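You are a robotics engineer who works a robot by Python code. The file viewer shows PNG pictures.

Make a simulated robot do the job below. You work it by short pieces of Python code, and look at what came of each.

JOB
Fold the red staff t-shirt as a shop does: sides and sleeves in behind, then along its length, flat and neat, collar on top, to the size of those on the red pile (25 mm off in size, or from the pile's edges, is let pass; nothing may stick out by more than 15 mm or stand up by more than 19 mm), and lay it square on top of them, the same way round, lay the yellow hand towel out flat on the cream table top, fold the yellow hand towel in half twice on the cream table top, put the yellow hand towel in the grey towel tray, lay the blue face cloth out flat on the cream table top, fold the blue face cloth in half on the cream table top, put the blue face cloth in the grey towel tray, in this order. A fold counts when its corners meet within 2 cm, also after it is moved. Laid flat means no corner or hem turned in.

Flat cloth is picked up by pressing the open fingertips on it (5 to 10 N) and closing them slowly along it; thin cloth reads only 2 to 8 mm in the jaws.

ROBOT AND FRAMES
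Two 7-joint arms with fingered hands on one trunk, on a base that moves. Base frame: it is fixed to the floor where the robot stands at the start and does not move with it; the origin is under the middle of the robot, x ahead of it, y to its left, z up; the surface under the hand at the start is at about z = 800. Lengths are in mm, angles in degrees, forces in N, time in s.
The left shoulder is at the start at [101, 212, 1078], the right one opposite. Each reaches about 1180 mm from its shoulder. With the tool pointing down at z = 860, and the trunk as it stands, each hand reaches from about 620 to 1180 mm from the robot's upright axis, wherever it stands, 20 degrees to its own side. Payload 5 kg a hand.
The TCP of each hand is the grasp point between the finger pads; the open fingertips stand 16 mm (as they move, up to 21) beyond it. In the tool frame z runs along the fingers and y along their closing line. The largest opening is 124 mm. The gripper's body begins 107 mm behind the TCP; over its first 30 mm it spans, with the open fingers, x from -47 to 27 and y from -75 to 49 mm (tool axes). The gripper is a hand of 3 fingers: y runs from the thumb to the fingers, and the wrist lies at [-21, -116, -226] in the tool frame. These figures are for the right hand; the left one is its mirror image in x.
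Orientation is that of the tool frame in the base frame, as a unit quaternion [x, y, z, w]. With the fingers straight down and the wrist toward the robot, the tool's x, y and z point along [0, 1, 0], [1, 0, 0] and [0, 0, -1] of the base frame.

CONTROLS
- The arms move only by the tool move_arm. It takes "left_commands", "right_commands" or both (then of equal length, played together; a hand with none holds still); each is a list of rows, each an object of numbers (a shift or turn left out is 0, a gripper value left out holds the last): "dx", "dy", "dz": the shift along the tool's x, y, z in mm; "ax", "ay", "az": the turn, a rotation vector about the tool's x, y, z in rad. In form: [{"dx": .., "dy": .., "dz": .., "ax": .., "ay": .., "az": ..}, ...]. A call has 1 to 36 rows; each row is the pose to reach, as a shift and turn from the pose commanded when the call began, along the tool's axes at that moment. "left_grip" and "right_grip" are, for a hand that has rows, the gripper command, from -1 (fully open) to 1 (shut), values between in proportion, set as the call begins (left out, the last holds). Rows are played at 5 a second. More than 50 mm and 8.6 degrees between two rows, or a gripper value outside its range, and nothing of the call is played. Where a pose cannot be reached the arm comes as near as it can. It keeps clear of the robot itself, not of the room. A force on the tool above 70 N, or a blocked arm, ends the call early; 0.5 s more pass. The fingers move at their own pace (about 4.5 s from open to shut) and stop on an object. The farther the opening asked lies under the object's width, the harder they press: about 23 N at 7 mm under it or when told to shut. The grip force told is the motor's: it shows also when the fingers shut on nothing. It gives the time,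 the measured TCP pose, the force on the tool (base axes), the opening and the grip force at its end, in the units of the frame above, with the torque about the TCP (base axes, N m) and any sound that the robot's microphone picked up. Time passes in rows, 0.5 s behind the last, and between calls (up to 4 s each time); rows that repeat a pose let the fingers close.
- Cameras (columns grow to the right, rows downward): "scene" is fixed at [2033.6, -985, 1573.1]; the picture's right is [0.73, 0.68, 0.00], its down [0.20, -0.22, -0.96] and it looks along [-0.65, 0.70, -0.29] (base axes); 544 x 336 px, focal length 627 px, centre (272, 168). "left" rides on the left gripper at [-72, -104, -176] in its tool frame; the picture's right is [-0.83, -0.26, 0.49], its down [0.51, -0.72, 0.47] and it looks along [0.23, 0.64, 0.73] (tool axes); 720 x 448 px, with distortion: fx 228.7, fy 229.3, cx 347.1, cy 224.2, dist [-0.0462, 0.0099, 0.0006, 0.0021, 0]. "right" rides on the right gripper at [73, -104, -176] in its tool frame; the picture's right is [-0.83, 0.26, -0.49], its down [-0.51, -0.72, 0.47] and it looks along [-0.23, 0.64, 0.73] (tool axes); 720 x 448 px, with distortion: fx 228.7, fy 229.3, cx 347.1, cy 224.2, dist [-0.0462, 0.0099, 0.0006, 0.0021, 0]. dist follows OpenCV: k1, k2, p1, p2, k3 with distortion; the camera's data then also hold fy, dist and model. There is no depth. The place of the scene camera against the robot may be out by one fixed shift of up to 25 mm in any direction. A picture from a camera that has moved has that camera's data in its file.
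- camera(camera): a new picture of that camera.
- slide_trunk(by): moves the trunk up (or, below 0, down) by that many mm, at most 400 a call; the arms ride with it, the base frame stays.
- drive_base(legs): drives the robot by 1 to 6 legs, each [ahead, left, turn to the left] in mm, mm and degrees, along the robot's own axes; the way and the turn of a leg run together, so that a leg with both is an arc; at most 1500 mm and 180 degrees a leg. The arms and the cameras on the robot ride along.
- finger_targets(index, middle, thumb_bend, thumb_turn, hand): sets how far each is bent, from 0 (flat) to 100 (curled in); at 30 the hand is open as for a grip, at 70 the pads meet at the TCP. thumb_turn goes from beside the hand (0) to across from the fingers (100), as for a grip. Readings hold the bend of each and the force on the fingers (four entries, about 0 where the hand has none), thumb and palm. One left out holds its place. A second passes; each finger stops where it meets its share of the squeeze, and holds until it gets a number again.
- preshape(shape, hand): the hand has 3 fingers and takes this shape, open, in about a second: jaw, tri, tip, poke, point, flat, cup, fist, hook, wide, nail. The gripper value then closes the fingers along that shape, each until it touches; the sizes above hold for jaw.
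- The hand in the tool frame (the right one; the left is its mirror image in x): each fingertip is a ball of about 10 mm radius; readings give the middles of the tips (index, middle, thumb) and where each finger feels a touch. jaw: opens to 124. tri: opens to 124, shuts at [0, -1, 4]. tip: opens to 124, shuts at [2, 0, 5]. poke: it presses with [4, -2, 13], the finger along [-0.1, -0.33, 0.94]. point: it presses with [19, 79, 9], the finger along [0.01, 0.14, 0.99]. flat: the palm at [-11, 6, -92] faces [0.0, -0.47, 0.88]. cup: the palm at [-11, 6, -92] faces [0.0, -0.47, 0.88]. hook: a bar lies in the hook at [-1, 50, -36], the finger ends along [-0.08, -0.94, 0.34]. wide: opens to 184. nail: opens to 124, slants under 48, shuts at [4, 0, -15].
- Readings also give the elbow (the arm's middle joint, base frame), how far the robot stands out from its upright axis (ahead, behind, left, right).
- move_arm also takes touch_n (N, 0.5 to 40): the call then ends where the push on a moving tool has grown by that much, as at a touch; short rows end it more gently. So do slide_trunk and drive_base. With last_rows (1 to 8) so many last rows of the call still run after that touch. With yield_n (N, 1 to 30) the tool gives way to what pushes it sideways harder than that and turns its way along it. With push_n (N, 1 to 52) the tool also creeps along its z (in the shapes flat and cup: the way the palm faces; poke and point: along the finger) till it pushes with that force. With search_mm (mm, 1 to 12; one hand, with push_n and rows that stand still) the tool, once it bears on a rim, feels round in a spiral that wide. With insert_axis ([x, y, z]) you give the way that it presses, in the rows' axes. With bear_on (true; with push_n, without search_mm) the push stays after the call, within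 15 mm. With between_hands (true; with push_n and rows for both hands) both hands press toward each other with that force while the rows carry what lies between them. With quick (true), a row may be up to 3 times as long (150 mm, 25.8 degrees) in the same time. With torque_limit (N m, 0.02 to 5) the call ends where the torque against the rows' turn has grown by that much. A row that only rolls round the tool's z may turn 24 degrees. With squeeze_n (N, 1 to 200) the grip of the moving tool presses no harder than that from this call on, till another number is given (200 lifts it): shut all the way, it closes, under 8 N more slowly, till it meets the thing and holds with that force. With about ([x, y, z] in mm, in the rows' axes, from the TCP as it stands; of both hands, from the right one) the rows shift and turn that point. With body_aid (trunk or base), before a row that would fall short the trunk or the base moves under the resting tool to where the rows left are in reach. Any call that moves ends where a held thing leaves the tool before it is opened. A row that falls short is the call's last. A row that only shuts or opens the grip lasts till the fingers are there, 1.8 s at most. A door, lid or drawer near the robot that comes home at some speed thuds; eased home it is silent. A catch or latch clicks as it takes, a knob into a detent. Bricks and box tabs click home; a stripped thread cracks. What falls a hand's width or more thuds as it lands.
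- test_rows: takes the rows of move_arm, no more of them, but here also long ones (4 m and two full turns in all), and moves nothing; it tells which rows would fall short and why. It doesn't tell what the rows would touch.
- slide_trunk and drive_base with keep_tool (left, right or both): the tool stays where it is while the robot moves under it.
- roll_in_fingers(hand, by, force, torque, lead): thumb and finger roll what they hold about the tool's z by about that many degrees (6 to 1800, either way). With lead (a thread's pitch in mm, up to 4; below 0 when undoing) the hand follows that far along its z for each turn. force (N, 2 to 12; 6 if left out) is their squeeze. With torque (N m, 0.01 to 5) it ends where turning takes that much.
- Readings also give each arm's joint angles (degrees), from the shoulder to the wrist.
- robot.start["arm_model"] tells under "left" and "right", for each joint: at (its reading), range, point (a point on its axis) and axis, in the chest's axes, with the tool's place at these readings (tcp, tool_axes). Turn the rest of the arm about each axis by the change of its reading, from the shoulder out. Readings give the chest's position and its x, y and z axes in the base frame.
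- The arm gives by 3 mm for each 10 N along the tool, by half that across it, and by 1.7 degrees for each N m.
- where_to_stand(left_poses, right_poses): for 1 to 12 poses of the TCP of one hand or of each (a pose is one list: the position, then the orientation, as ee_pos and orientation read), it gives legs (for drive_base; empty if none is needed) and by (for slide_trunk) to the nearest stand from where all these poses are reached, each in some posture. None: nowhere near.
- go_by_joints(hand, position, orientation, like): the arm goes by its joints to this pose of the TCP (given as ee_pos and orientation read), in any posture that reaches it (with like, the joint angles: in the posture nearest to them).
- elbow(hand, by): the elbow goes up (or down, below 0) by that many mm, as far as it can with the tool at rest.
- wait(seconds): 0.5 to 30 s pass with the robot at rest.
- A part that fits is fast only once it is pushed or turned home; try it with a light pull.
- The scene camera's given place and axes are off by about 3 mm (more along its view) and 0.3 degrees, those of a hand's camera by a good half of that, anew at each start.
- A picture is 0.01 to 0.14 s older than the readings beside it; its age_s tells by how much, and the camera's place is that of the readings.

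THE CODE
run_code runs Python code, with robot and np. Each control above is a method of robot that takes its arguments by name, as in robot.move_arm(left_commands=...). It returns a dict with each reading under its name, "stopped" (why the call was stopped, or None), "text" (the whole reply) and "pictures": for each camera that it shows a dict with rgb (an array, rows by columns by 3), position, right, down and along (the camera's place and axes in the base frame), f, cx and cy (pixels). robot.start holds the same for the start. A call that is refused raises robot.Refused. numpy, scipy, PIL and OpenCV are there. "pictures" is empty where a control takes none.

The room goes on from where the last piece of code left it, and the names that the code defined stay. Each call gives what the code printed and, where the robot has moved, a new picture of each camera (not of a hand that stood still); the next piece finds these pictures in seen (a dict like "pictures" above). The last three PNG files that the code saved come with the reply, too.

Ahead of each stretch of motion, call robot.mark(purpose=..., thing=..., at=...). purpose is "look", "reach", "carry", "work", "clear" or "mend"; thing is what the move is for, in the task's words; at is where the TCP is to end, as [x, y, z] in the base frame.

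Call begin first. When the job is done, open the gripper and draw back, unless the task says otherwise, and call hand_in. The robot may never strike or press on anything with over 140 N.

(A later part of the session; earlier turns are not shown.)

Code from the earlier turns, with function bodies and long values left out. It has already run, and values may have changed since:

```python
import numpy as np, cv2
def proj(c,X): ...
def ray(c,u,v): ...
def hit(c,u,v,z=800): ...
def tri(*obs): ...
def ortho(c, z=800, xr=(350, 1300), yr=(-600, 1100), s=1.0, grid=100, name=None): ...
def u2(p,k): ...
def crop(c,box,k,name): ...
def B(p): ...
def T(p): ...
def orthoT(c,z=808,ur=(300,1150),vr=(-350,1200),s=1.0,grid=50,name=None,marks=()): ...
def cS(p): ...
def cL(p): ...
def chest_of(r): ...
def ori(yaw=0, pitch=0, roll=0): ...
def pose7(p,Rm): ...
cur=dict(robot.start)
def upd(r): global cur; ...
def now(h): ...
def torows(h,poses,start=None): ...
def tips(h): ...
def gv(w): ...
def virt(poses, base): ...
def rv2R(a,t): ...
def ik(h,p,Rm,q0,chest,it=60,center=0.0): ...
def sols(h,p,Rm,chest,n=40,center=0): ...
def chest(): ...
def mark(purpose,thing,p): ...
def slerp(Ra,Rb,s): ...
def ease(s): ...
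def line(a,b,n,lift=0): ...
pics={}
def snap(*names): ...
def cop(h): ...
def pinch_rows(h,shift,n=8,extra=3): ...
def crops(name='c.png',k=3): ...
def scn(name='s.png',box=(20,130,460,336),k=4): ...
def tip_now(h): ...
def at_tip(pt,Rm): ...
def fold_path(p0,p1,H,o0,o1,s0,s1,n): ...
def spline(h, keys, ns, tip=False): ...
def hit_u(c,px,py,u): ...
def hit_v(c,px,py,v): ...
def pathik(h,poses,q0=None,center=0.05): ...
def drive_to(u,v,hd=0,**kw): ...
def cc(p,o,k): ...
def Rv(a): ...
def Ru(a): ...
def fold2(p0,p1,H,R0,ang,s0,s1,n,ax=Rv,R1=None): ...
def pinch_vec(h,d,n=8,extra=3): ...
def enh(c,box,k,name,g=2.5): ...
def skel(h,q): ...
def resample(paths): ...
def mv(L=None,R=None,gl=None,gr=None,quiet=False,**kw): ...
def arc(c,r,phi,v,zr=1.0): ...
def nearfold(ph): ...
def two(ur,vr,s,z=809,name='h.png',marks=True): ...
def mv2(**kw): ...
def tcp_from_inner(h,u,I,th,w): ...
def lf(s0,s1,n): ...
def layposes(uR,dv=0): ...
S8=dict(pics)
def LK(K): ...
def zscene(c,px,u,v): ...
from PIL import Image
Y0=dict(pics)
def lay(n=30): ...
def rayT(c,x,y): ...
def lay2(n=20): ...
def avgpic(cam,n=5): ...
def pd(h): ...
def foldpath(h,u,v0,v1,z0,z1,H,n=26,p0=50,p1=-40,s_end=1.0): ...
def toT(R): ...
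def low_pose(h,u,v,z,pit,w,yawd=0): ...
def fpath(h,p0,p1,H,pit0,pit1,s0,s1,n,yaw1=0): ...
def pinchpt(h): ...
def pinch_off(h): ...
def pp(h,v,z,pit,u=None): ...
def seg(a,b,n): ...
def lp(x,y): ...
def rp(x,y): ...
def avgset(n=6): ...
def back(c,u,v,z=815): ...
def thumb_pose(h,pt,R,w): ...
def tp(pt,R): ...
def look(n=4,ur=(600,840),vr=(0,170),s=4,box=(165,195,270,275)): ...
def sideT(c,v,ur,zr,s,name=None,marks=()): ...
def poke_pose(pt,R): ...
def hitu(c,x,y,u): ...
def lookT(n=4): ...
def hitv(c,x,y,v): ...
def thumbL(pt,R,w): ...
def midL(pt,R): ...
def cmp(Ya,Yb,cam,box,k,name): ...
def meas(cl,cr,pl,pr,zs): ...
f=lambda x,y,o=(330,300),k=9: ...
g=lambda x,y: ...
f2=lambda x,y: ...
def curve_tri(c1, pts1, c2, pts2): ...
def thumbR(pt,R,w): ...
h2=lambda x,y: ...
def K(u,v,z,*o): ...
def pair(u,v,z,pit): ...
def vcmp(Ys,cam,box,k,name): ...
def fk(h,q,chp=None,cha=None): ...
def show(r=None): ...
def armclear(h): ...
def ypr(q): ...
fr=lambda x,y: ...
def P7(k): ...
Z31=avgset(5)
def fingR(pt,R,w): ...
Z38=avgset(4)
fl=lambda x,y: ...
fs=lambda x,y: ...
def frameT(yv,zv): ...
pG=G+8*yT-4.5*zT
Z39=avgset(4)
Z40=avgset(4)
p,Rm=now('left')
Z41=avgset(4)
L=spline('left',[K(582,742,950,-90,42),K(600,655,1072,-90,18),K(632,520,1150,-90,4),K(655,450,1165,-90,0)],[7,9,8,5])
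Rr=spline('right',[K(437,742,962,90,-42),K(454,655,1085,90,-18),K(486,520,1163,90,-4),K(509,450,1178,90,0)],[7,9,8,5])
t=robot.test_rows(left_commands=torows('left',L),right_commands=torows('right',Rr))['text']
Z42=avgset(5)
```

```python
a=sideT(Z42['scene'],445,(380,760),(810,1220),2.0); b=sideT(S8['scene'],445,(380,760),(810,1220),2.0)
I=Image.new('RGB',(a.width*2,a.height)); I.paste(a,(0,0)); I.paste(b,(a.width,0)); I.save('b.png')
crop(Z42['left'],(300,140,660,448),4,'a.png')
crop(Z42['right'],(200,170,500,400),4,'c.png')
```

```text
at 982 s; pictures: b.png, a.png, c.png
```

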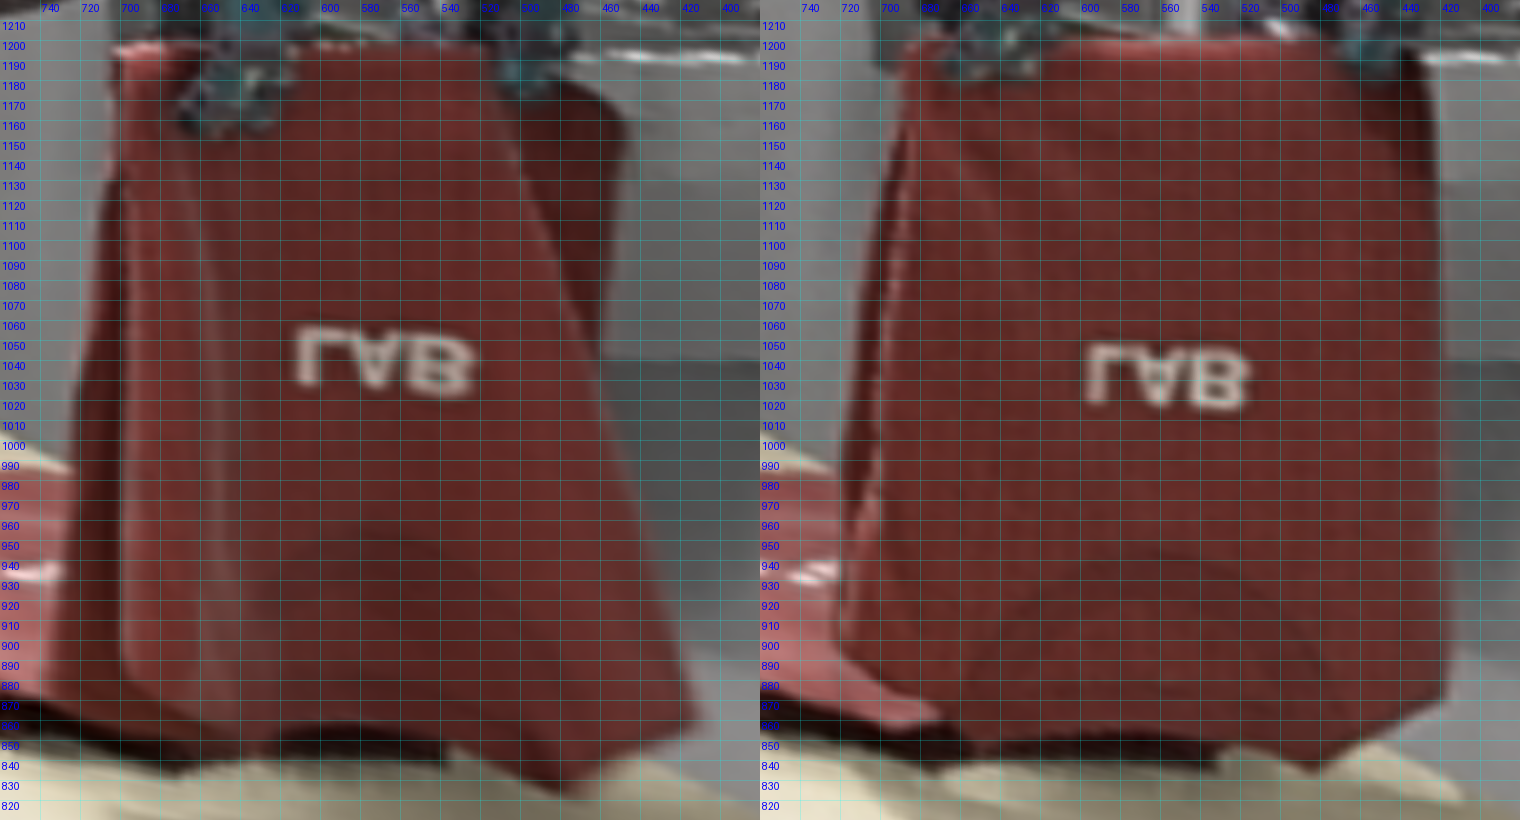

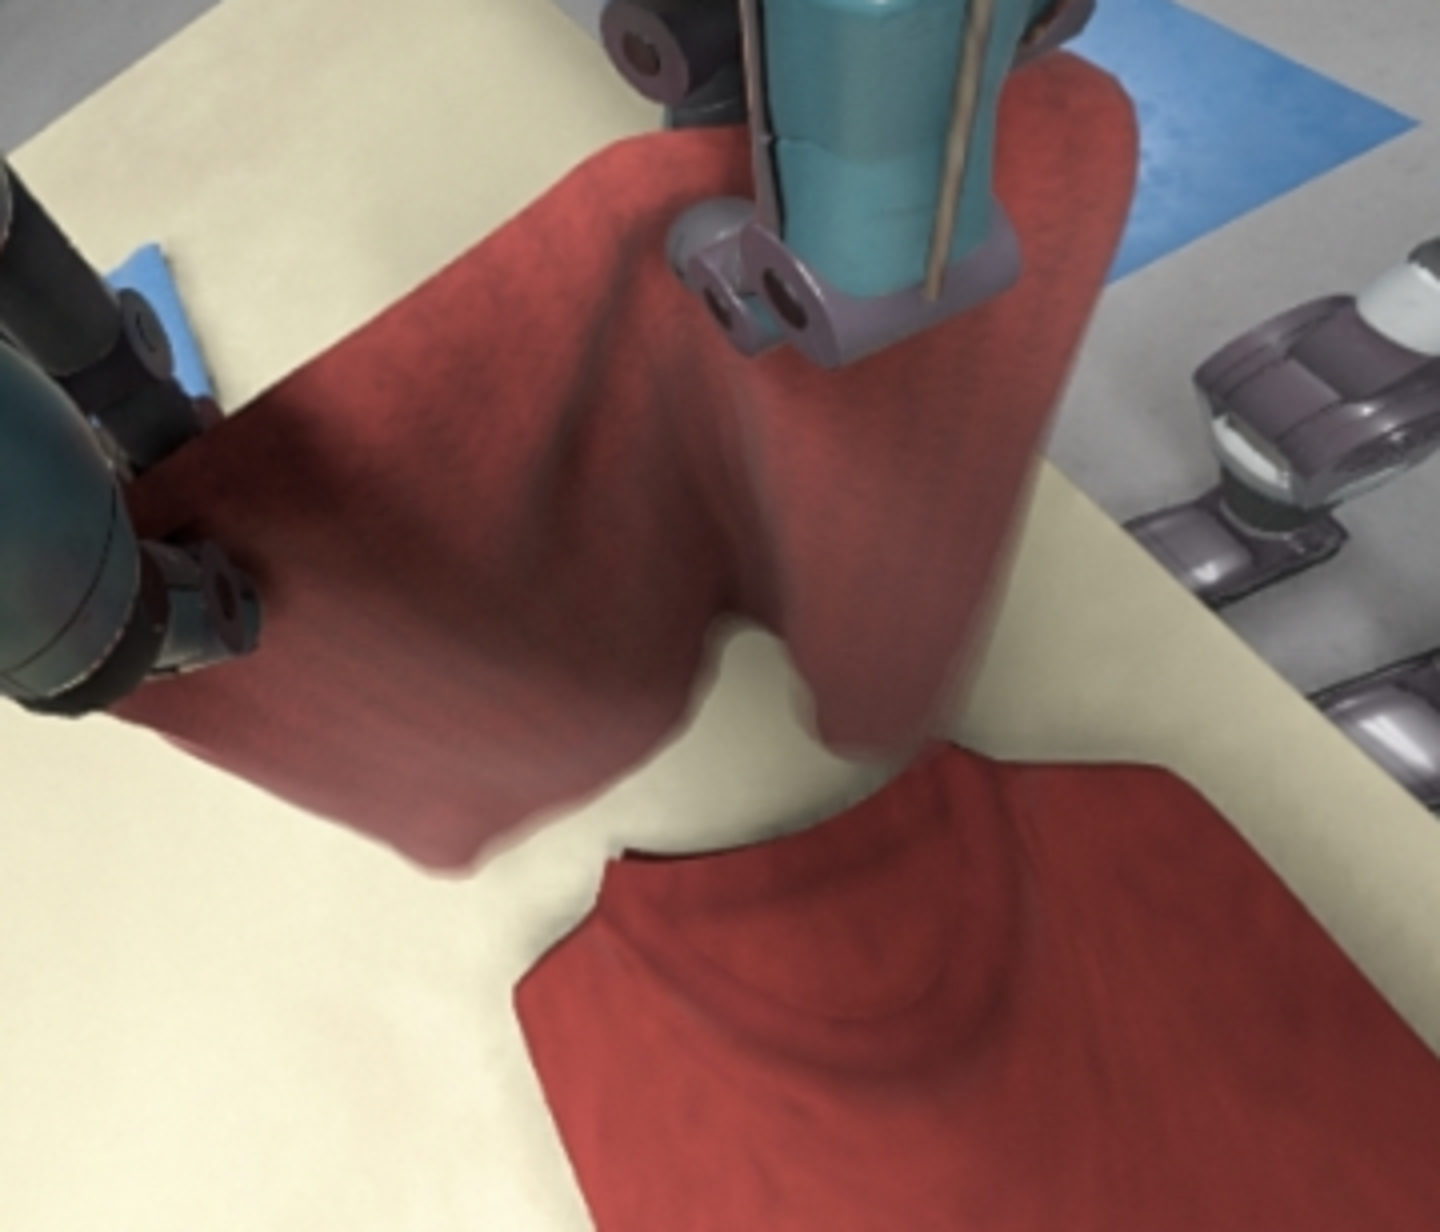

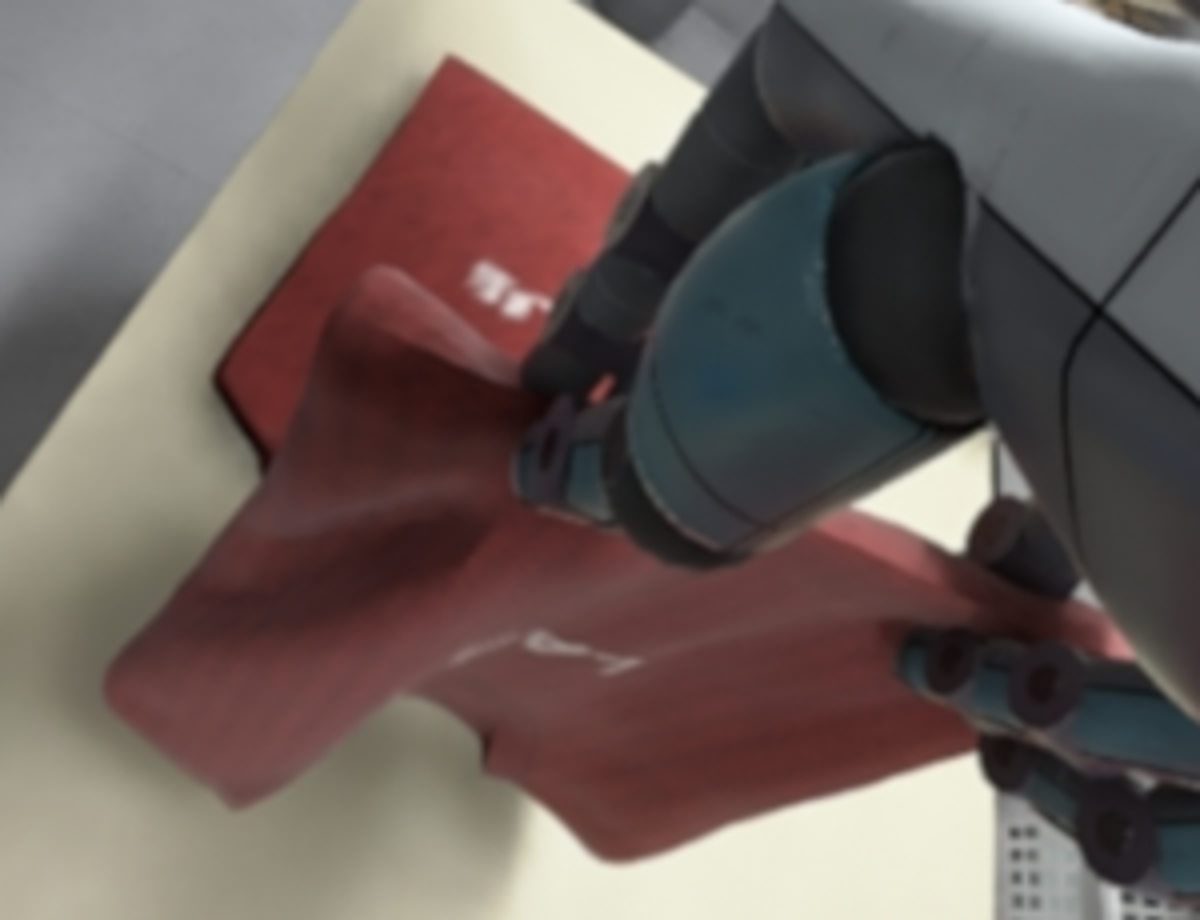

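```python
ims=[orthoT(Z42['left'],833,(400,740),(470,910),1.6),orthoT(Z42['right'],833,(400,740),(470,910),1.6),orthoT(S8['left'],833,(400,740),(470,910),1.6),orthoT(Z31['right'],829,(400,740),(470,910),1.6)]
I=Image.new('RGB',(ims[0].width*2,ims[0].height*2))
for j,a in enumerate(ims): I.paste(a,((j%2)*a.width,(j//2)*a.height))
I.save('h.png')
# pile corners by two views
fr=lambda x,y:f(x,y,(200,170),4)
for nm,o1,o2 in [('NL',(Z42['right'],*fr(448,55)),(Z31['left'],*f(1100,430,(320,60),5))),('FL',(Z39['scene'],*f(1002,458,(212,112),8)),(Z38['left'],231,415)),('NL2',(Z38['left'],*f(1047,930,(280,90),4)),(Z31['right'],*f(603,302,(60,70),5))),('FL2',(Z38['left'],231,415),(Z31['right'],*f(1308,450,(60,70),5)))]:
    X,res=tri(o1,o2); print(nm,T(X).round(0),res)
```

```text
NL [446. 869. 830.] [np.float64(5.1), np.float64(5.1)]
FL [707. 861. 834.] [np.float64(3.3), np.float64(3.3)]
NL2 [449. 874. 831.] [np.float64(4.4), np.float64(4.4)]
FL2 [714. 859. 834.] [np.float64(0.3), np.float64(0.3)]
at 982 s; pictures: h.png
```

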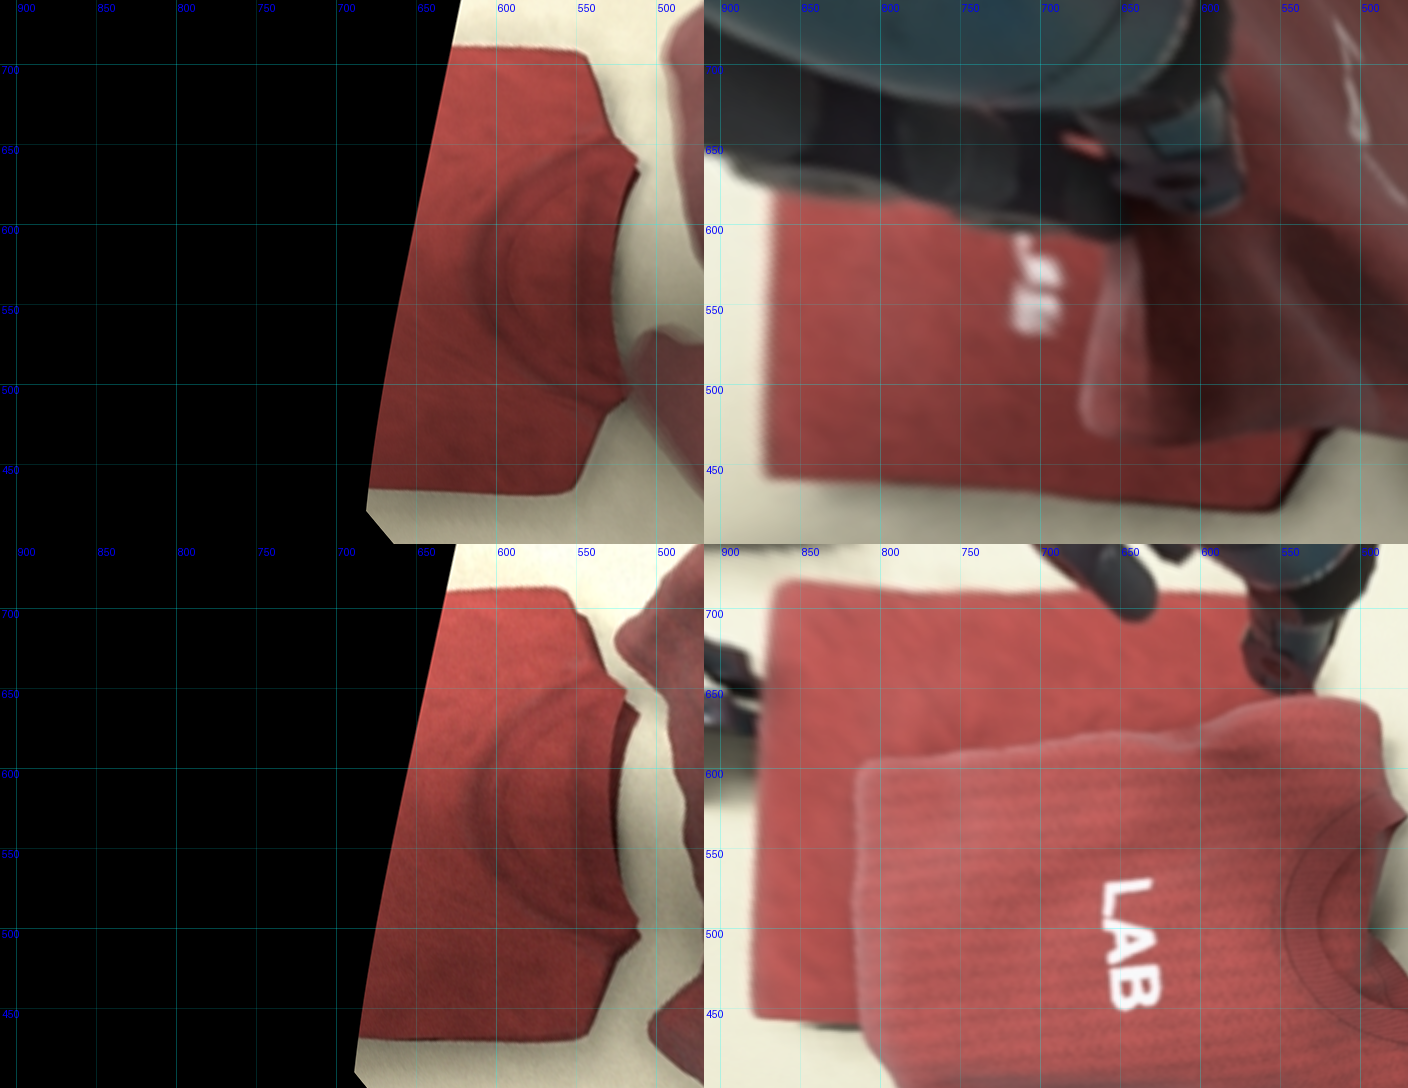

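```python
def sh(u,v,z,pit,rol=18,sep=148):
    a_=np.radians(pit); d=14*np.array([0,np.sin(a_*1.9),np.cos(a_*1.9)])
    return K(u,v,z,-90,pit),(np.array([u-sep,v,z])+d,ori(90,-pit,rol))
keys=[sh(654,488,1120,2),sh(655,600,1032,12)]
L=spline('left',[k[0] for k in keys],[7,11]); Rr=spline('right',[k[1] for k in keys],[7,11])
k2=[sh(658,720,957,24),sh(662,832,876,38,8)]
t=robot.test_rows(left_commands=torows('left',L+[k[0] for k in k2]),right_commands=torows('right',Rr+[k[1] for k in k2]))['text']; print(t[:400])
assert t.startswith('every')
mark('mend','red staff t-shirt',L[-1][0])
mv2(L=L,R=Rr); print(pd('left'),pd('right'),armclear('left'))
Z43=avgset(5); pics.update(Z43)
crop(Z43['scene'],(192,80,358,212),7,'b.png')
```

```text
every row is in reach
left fingertips at the last pose, as now bent (base frame): [[543.0, 901.0, 877.0], [569.0, 903.0, 878.0], [551.0, 921.0, 864.0]]
right fingertips at the last pose, as now bent (base frame): [[398.0, 904.0, 874.0], [419.0, 906.0, 871.0], [407.0, 890.0, 887.0]]
t 987.4 stopped: None
  left [ 654.8  601.5 1032.4] F [-0.6, -0.4, -1.5] w 0.0 g 14.3 q [62, 44, -42, 103, 98, -75, -47] elb [ 339. 1017. 1105.]
  right [ 507.6  605.7 1045.2] F [0.3, 0.1, 1.3] w 0.0 g 13.5 q [82, 24, -70, 108, 91, -82, -3] elb [ 477.  120. 1165.]
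[24.  28.3] [20.7 24.9] [([339.0, 1018.0], 1045), ([457.0, 927.0], 1077), ([524.0, 876.0], 1102), ([582.0, 832.0], 1130), ([676.0, 759.0], 1176)]
at 988 s; pictures: scene, right, left, b.png
```

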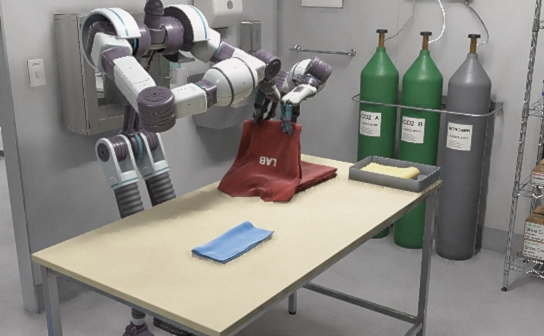

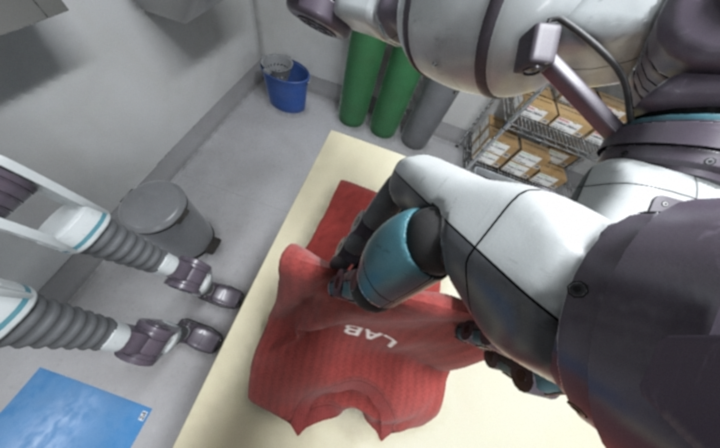

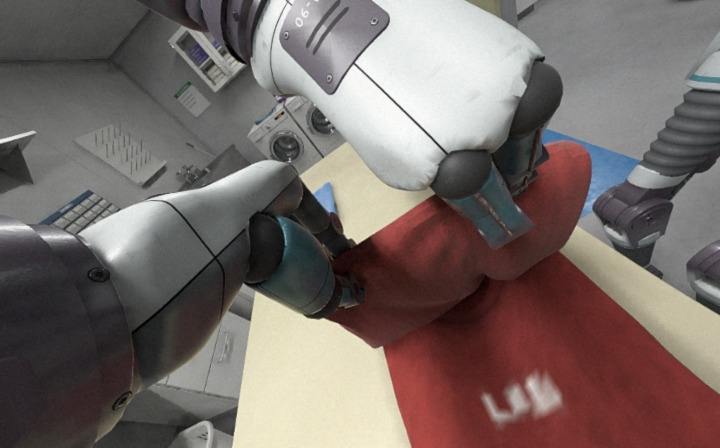

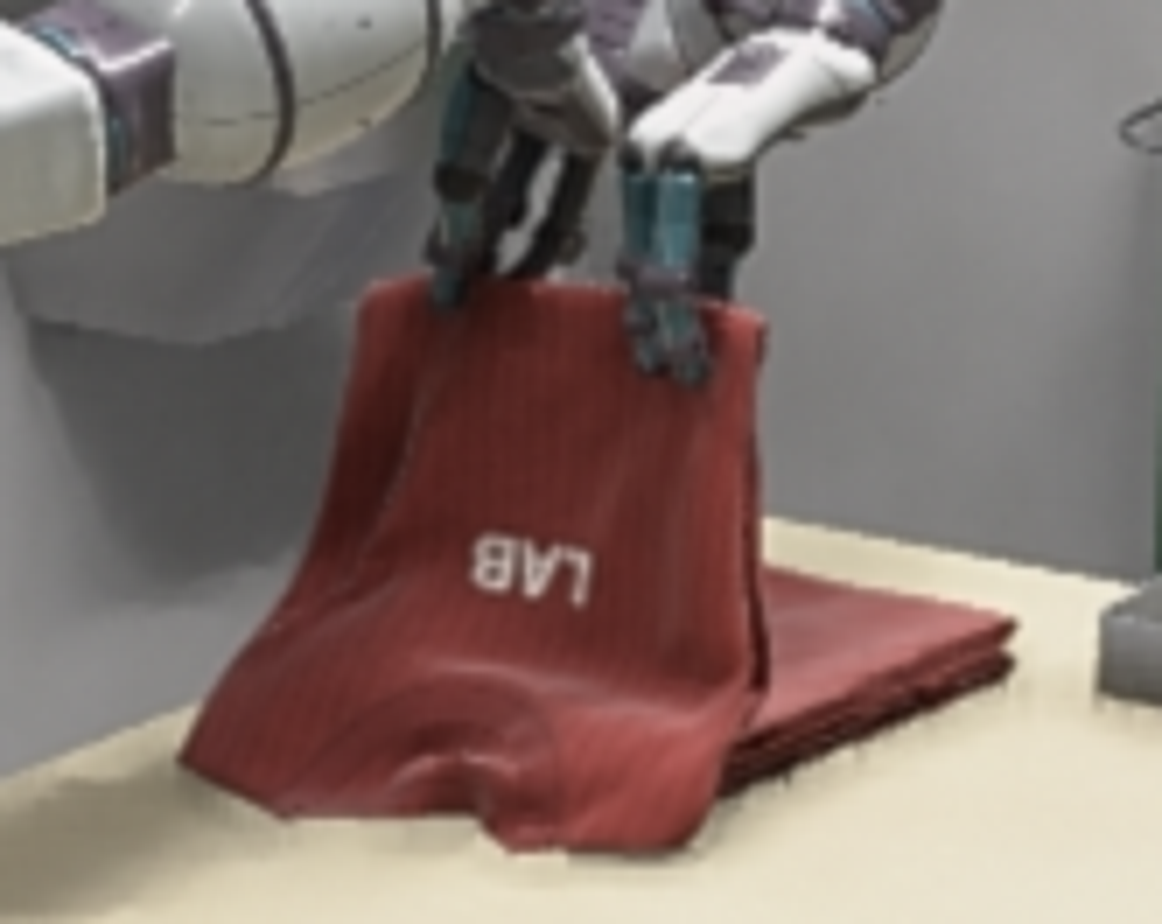

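```python
keys=[sh(657,700,968,22),sh(660,775,918,32,14)]
L=spline('left',[k[0] for k in keys],[9,8]); Rr=spline('right',[k[1] for k in keys],[9,8])
t=robot.test_rows(left_commands=torows('left',L),right_commands=torows('right',Rr))['text']; print(t[:100])
assert t.startswith('every')
mark('mend','red staff t-shirt',L[-1][0])
mv2(L=L,R=Rr); print(pd('left'),pd('right'),armclear('left'))
Z44=avgset(5); pics.update(Z44)
crop(Z44['scene'],(202,100,358,212),7,'b.png')
orthoT(Z44['right'],848,(380,760),(420,900),2.2,name='h.png')
```

```text
every row is in reach
left fingertips at the last pose, as now bent (base frame): [[549.0, 841.0, 91
t 991.6 stopped: None
  left [660.  773.2 917.3] F [-0.8, -0.5, -1.6] w 0.0 g 14.2 q [44, 48, -28, 81, 122, -80, -85] elb [ 243. 1050. 1059.]
  right [512.  786.  923.8] F [0.6, -0.2, 1.3] w 0.0 g 14.1 q [87, -6, -89, 78, 83, -84, 1] elb [ 507.  367. 1187.]
[24.  27.9] [22. 25.] [([243.0, 1050.0], 999), ([397.0, 1030.0], 983), ([485.0, 1018.0], 980), ([559.0, 1008.0], 985), ([682.0, 992.0], 992)]
at 993 s; pictures: scene, right, left, b.png, h.png
```

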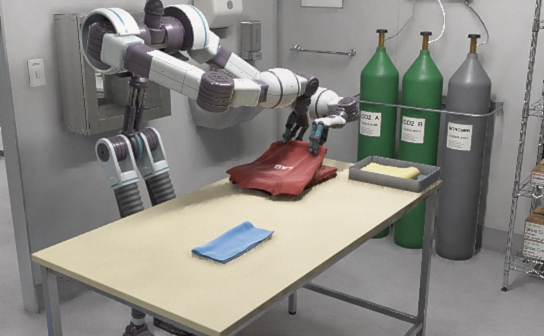

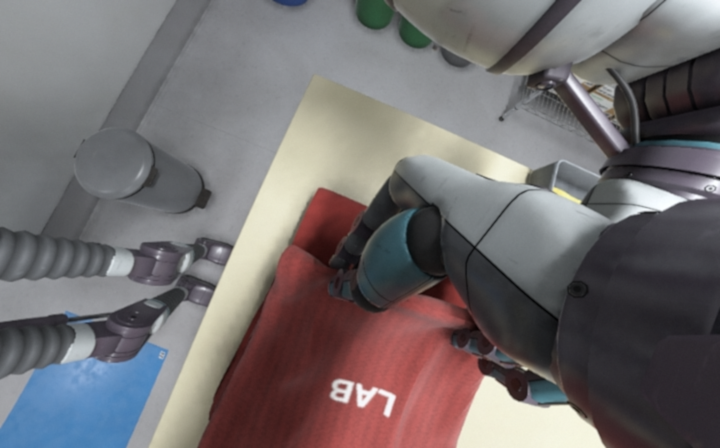

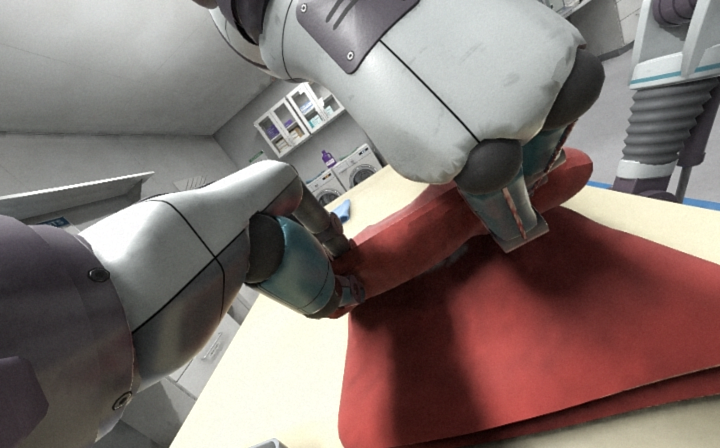

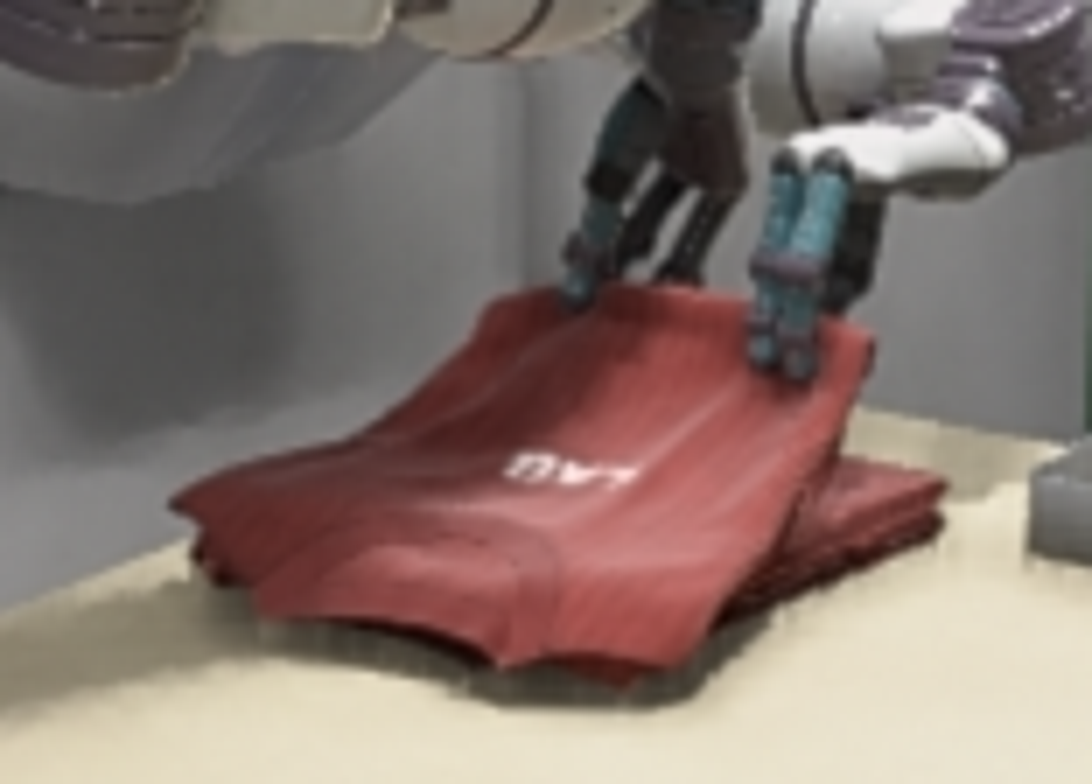

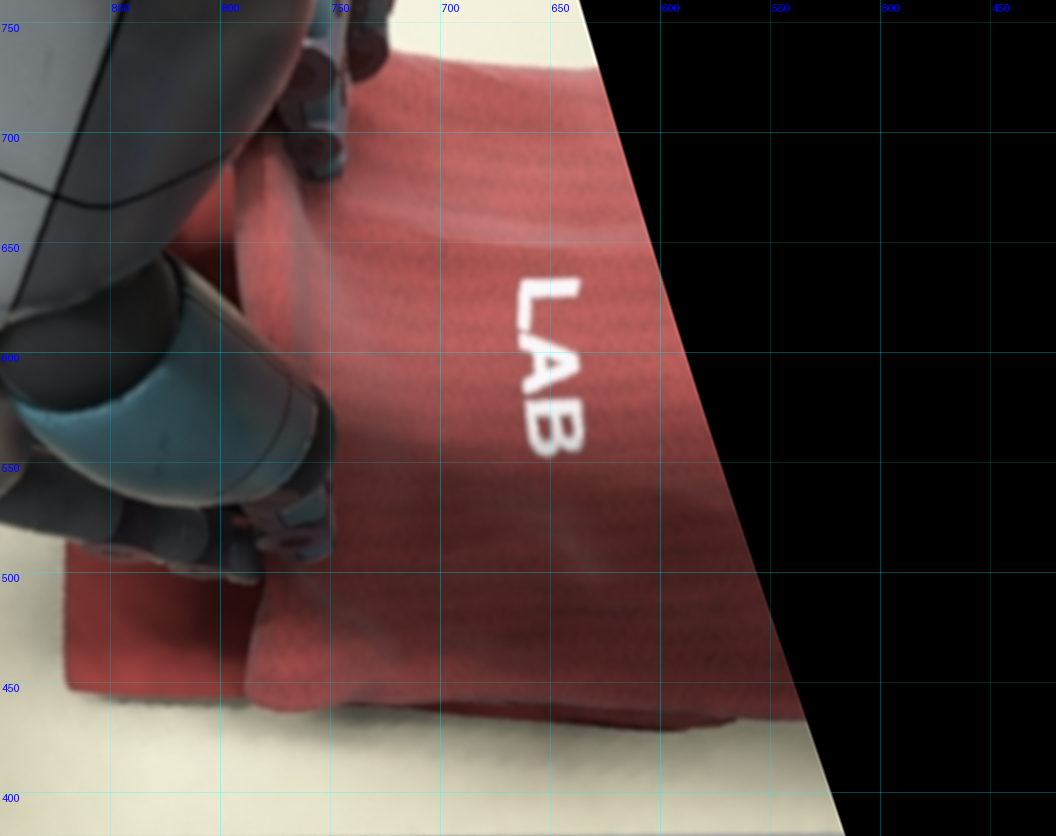

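```python
L=spline('left',[K(660,808,893,-90,35),K(660,826,872,-90,38)],[4,4]); Rr=spline('right',[K(513,822,897,90,-35,11),K(513,843,873,90,-36,6)],[4,4])
t=robot.test_rows(left_commands=torows('left',L),right_commands=torows('right',Rr))['text']; print(t[:100])
assert t.startswith('every')
mark('mend','red staff t-shirt',L[-1][0])
mv2(L=L,R=Rr,touch_n=6); print(pd('left'),pd('right'),armclear('left'),tips('left').round(),tips('right').round())
Z45=avgset(8); pics.update(Z45)
vcmp([Y0,Z45],'scene',(215,140,350,200),9,'b.png')
orthoT(Z45['right'],848,(380,760),(560,920),2.2,name='h.png')
```

```text
every row is in reach
left fingertips at the last pose, as now bent (base frame): [[542.0, 893.0, 87
t 998.8 stopped: None
  left [660.  826.5 872.9] F [-0.5, -0.6, -0.9] w 0.0 g 13.9 q [43, 46, -26, 69, 126, -87, -95] elb [ 243. 1040. 1047.]
  right [512.4 842.4 872.7] F [0.8, -0.8, 1.2] w 0.0 g 13.8 q [84, -16, -92, 67, 74, -85, -3] elb [ 477.  447. 1168.]
[24.  29.3] [22. 25.] [([243.0, 1040.0], 987), ([396.0, 1046.0], 951), ([483.0, 1049.0], 937), ([558.0, 1052.0], 933), ([680.0, 1057.0], 924)] [[650. 818. 871.]
 [676. 816. 872.]
 [660. 836. 859.]] [[505. 844. 865.]
 [527. 844. 864.]
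 [512. 828. 878.]]
at 1000 s; pictures: scene, right, left, b.png, h.png
```

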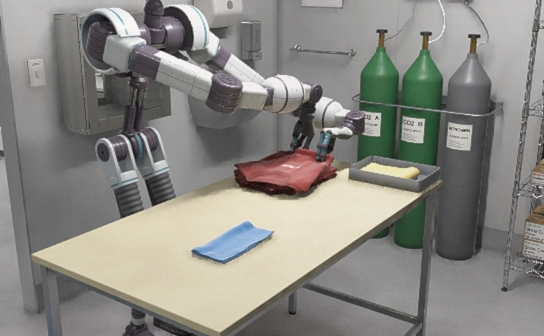

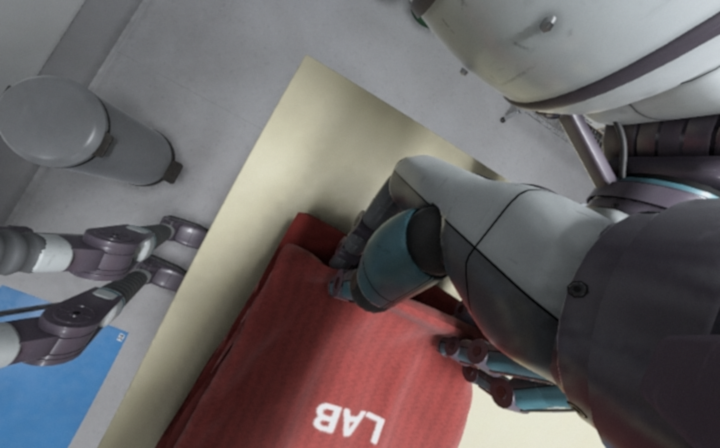

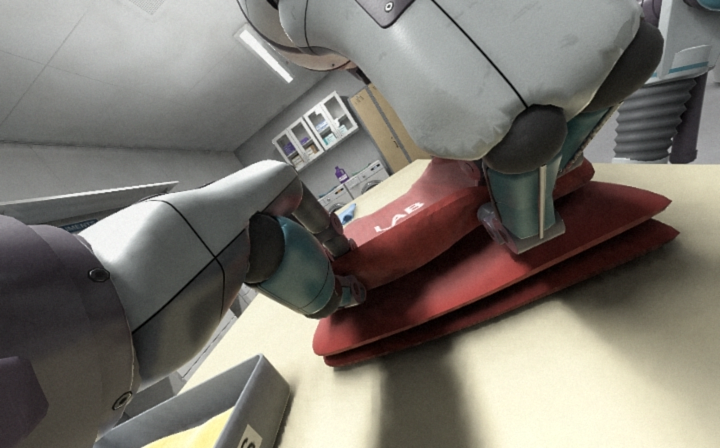

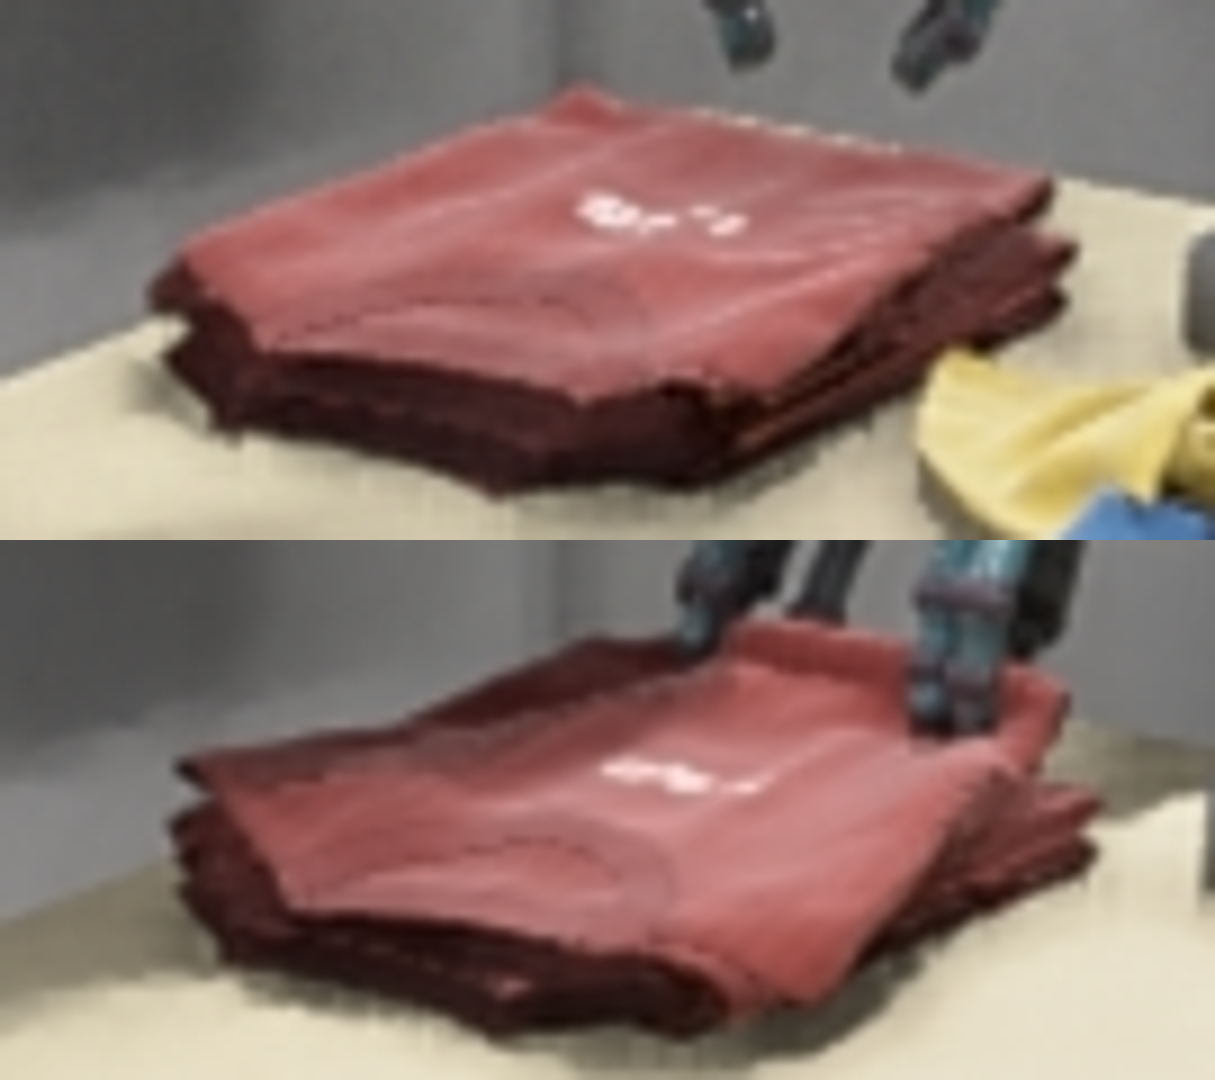

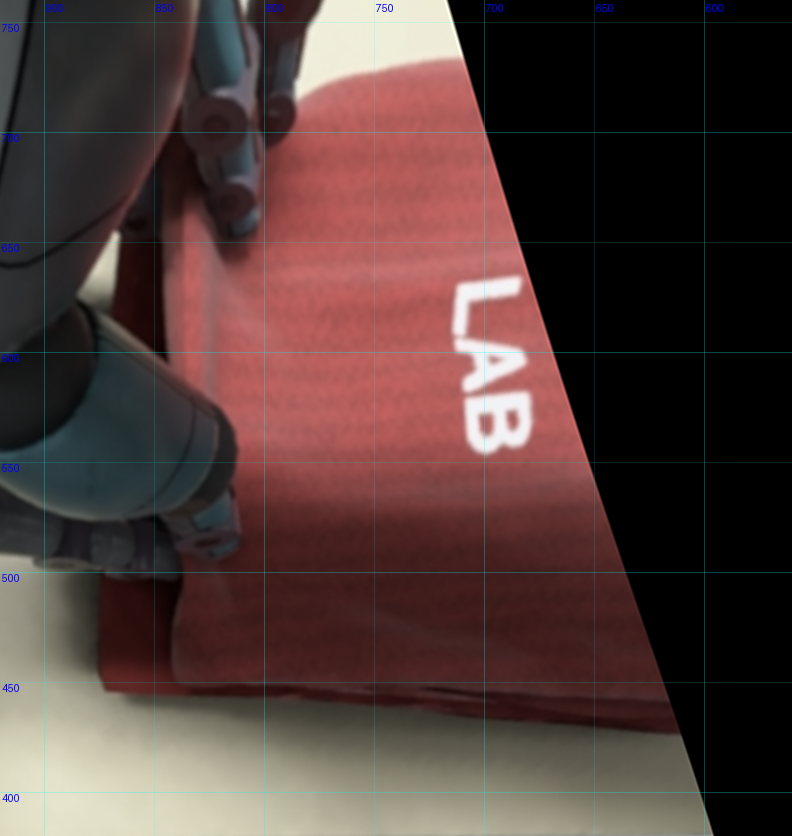

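```python
pl,Rl=now('left'); pr,Rr0=now('right')
L1=pinch_vec('left',toT(Rl)[:,1]*14+np.array([0,2,-7.]),6,2); R1=pinch_vec('right',-toT(Rr0)[:,1]*13+np.array([0,2,-11.]),6,2)
la,ra=L1[-1][0],R1[-1][0]
Lk=[(la+[0,50,0],Rl),(la+[0,68,40],ori(-88,28)),K(690,880,990,-50,5),K(680,820,1020,-35,0)]
Rk=[(ra+[0,40,0],Rr0),(ra+[-4,46,40],ori(90,-28)),K(540,760,1000,70,-5),K(600,560,1010,48,0)]
t=robot.test_rows(left_commands=torows('left',L1+Lk),right_commands=torows('right',R1+Rk))['text']; print(t[:400])
assert t.startswith('every')
mark('clear','red staff t-shirt',la+[0,50,0])
mv(L=L1,R=R1,gl=gv(30),gr=gv(30))
L=spline('left',Lk,[5,4,8,6]); Rr=spline('right',Rk,[5,4,8,6])
mark('clear','red staff t-shirt',L[-1][0])
mv(L=L,R=Rr); print(armclear('left'),armclear('right'))
Z46=avgset(8); pics.update(Z46)
vcmp([Y0,Z46],'scene',(215,140,350,200),9,'b.png')
two((390,760),(470,920),1.75,z=855,name='h.png',marks=False)
```

```text
every row is in reach
left fingertips at the last pose, as now bent (base frame): [[572.0, 888.0, 1013.0], [586.0, 910.0, 1012.0], [556.0, 907.0, 1014.0]]
right fingertips at the last pose, as now bent (base frame): [[524.0, 641.0, 1005.0], [542.0, 628.0, 1006.0], [517.0, 619.0, 1007.0]]
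t 1005.5 stopped: None
  left [660.  818.3 873.8] F [-0.6, 0.3, -1.9] w 31.7 g 0.1 q [43, 46, -26, 70, 126, -86, -94] elb [ 243. 1039. 1045.]
  right [512.5 834.7 869.5] F [0.7, -0.3, 1.8] w 31.4 g 0.1 q [84, -15, -92, 68, 74, -85, -3] elb [ 479.  439. 1165.]
t 1010.8 stopped: None
  left [ 679.3  819.7 1020.1] F [0.3, -0.2, -0.5] w 31.4 g 0.0 q [54, 64, -37, 111, 72, -63, 0] elb [ 220. 1127. 1175.]
  right [ 600.9  560.9 1010.9] F [0.0, -0.3, 0.9] w 31.4 g 0.1 q [82, 36, -76, 120, 53, -68, 35] elb [ 438.   33. 1179.]
[([220.0, 1128.0], 1115), ([351.0, 1050.0], 1127), ([427.0, 1005.0], 1141), ([491.0, 968.0], 1160), ([596.0, 905.0], 1190)] [([438.0, 33.0], 1118), ([474.0, 183.0], 1127), ([494.0, 268.0], 1139), ([512.0, 341.0], 1155), ([541.0, 460.0], 1182)]
at 1011 s; pictures: scene, right, left, b.png, h.png
```

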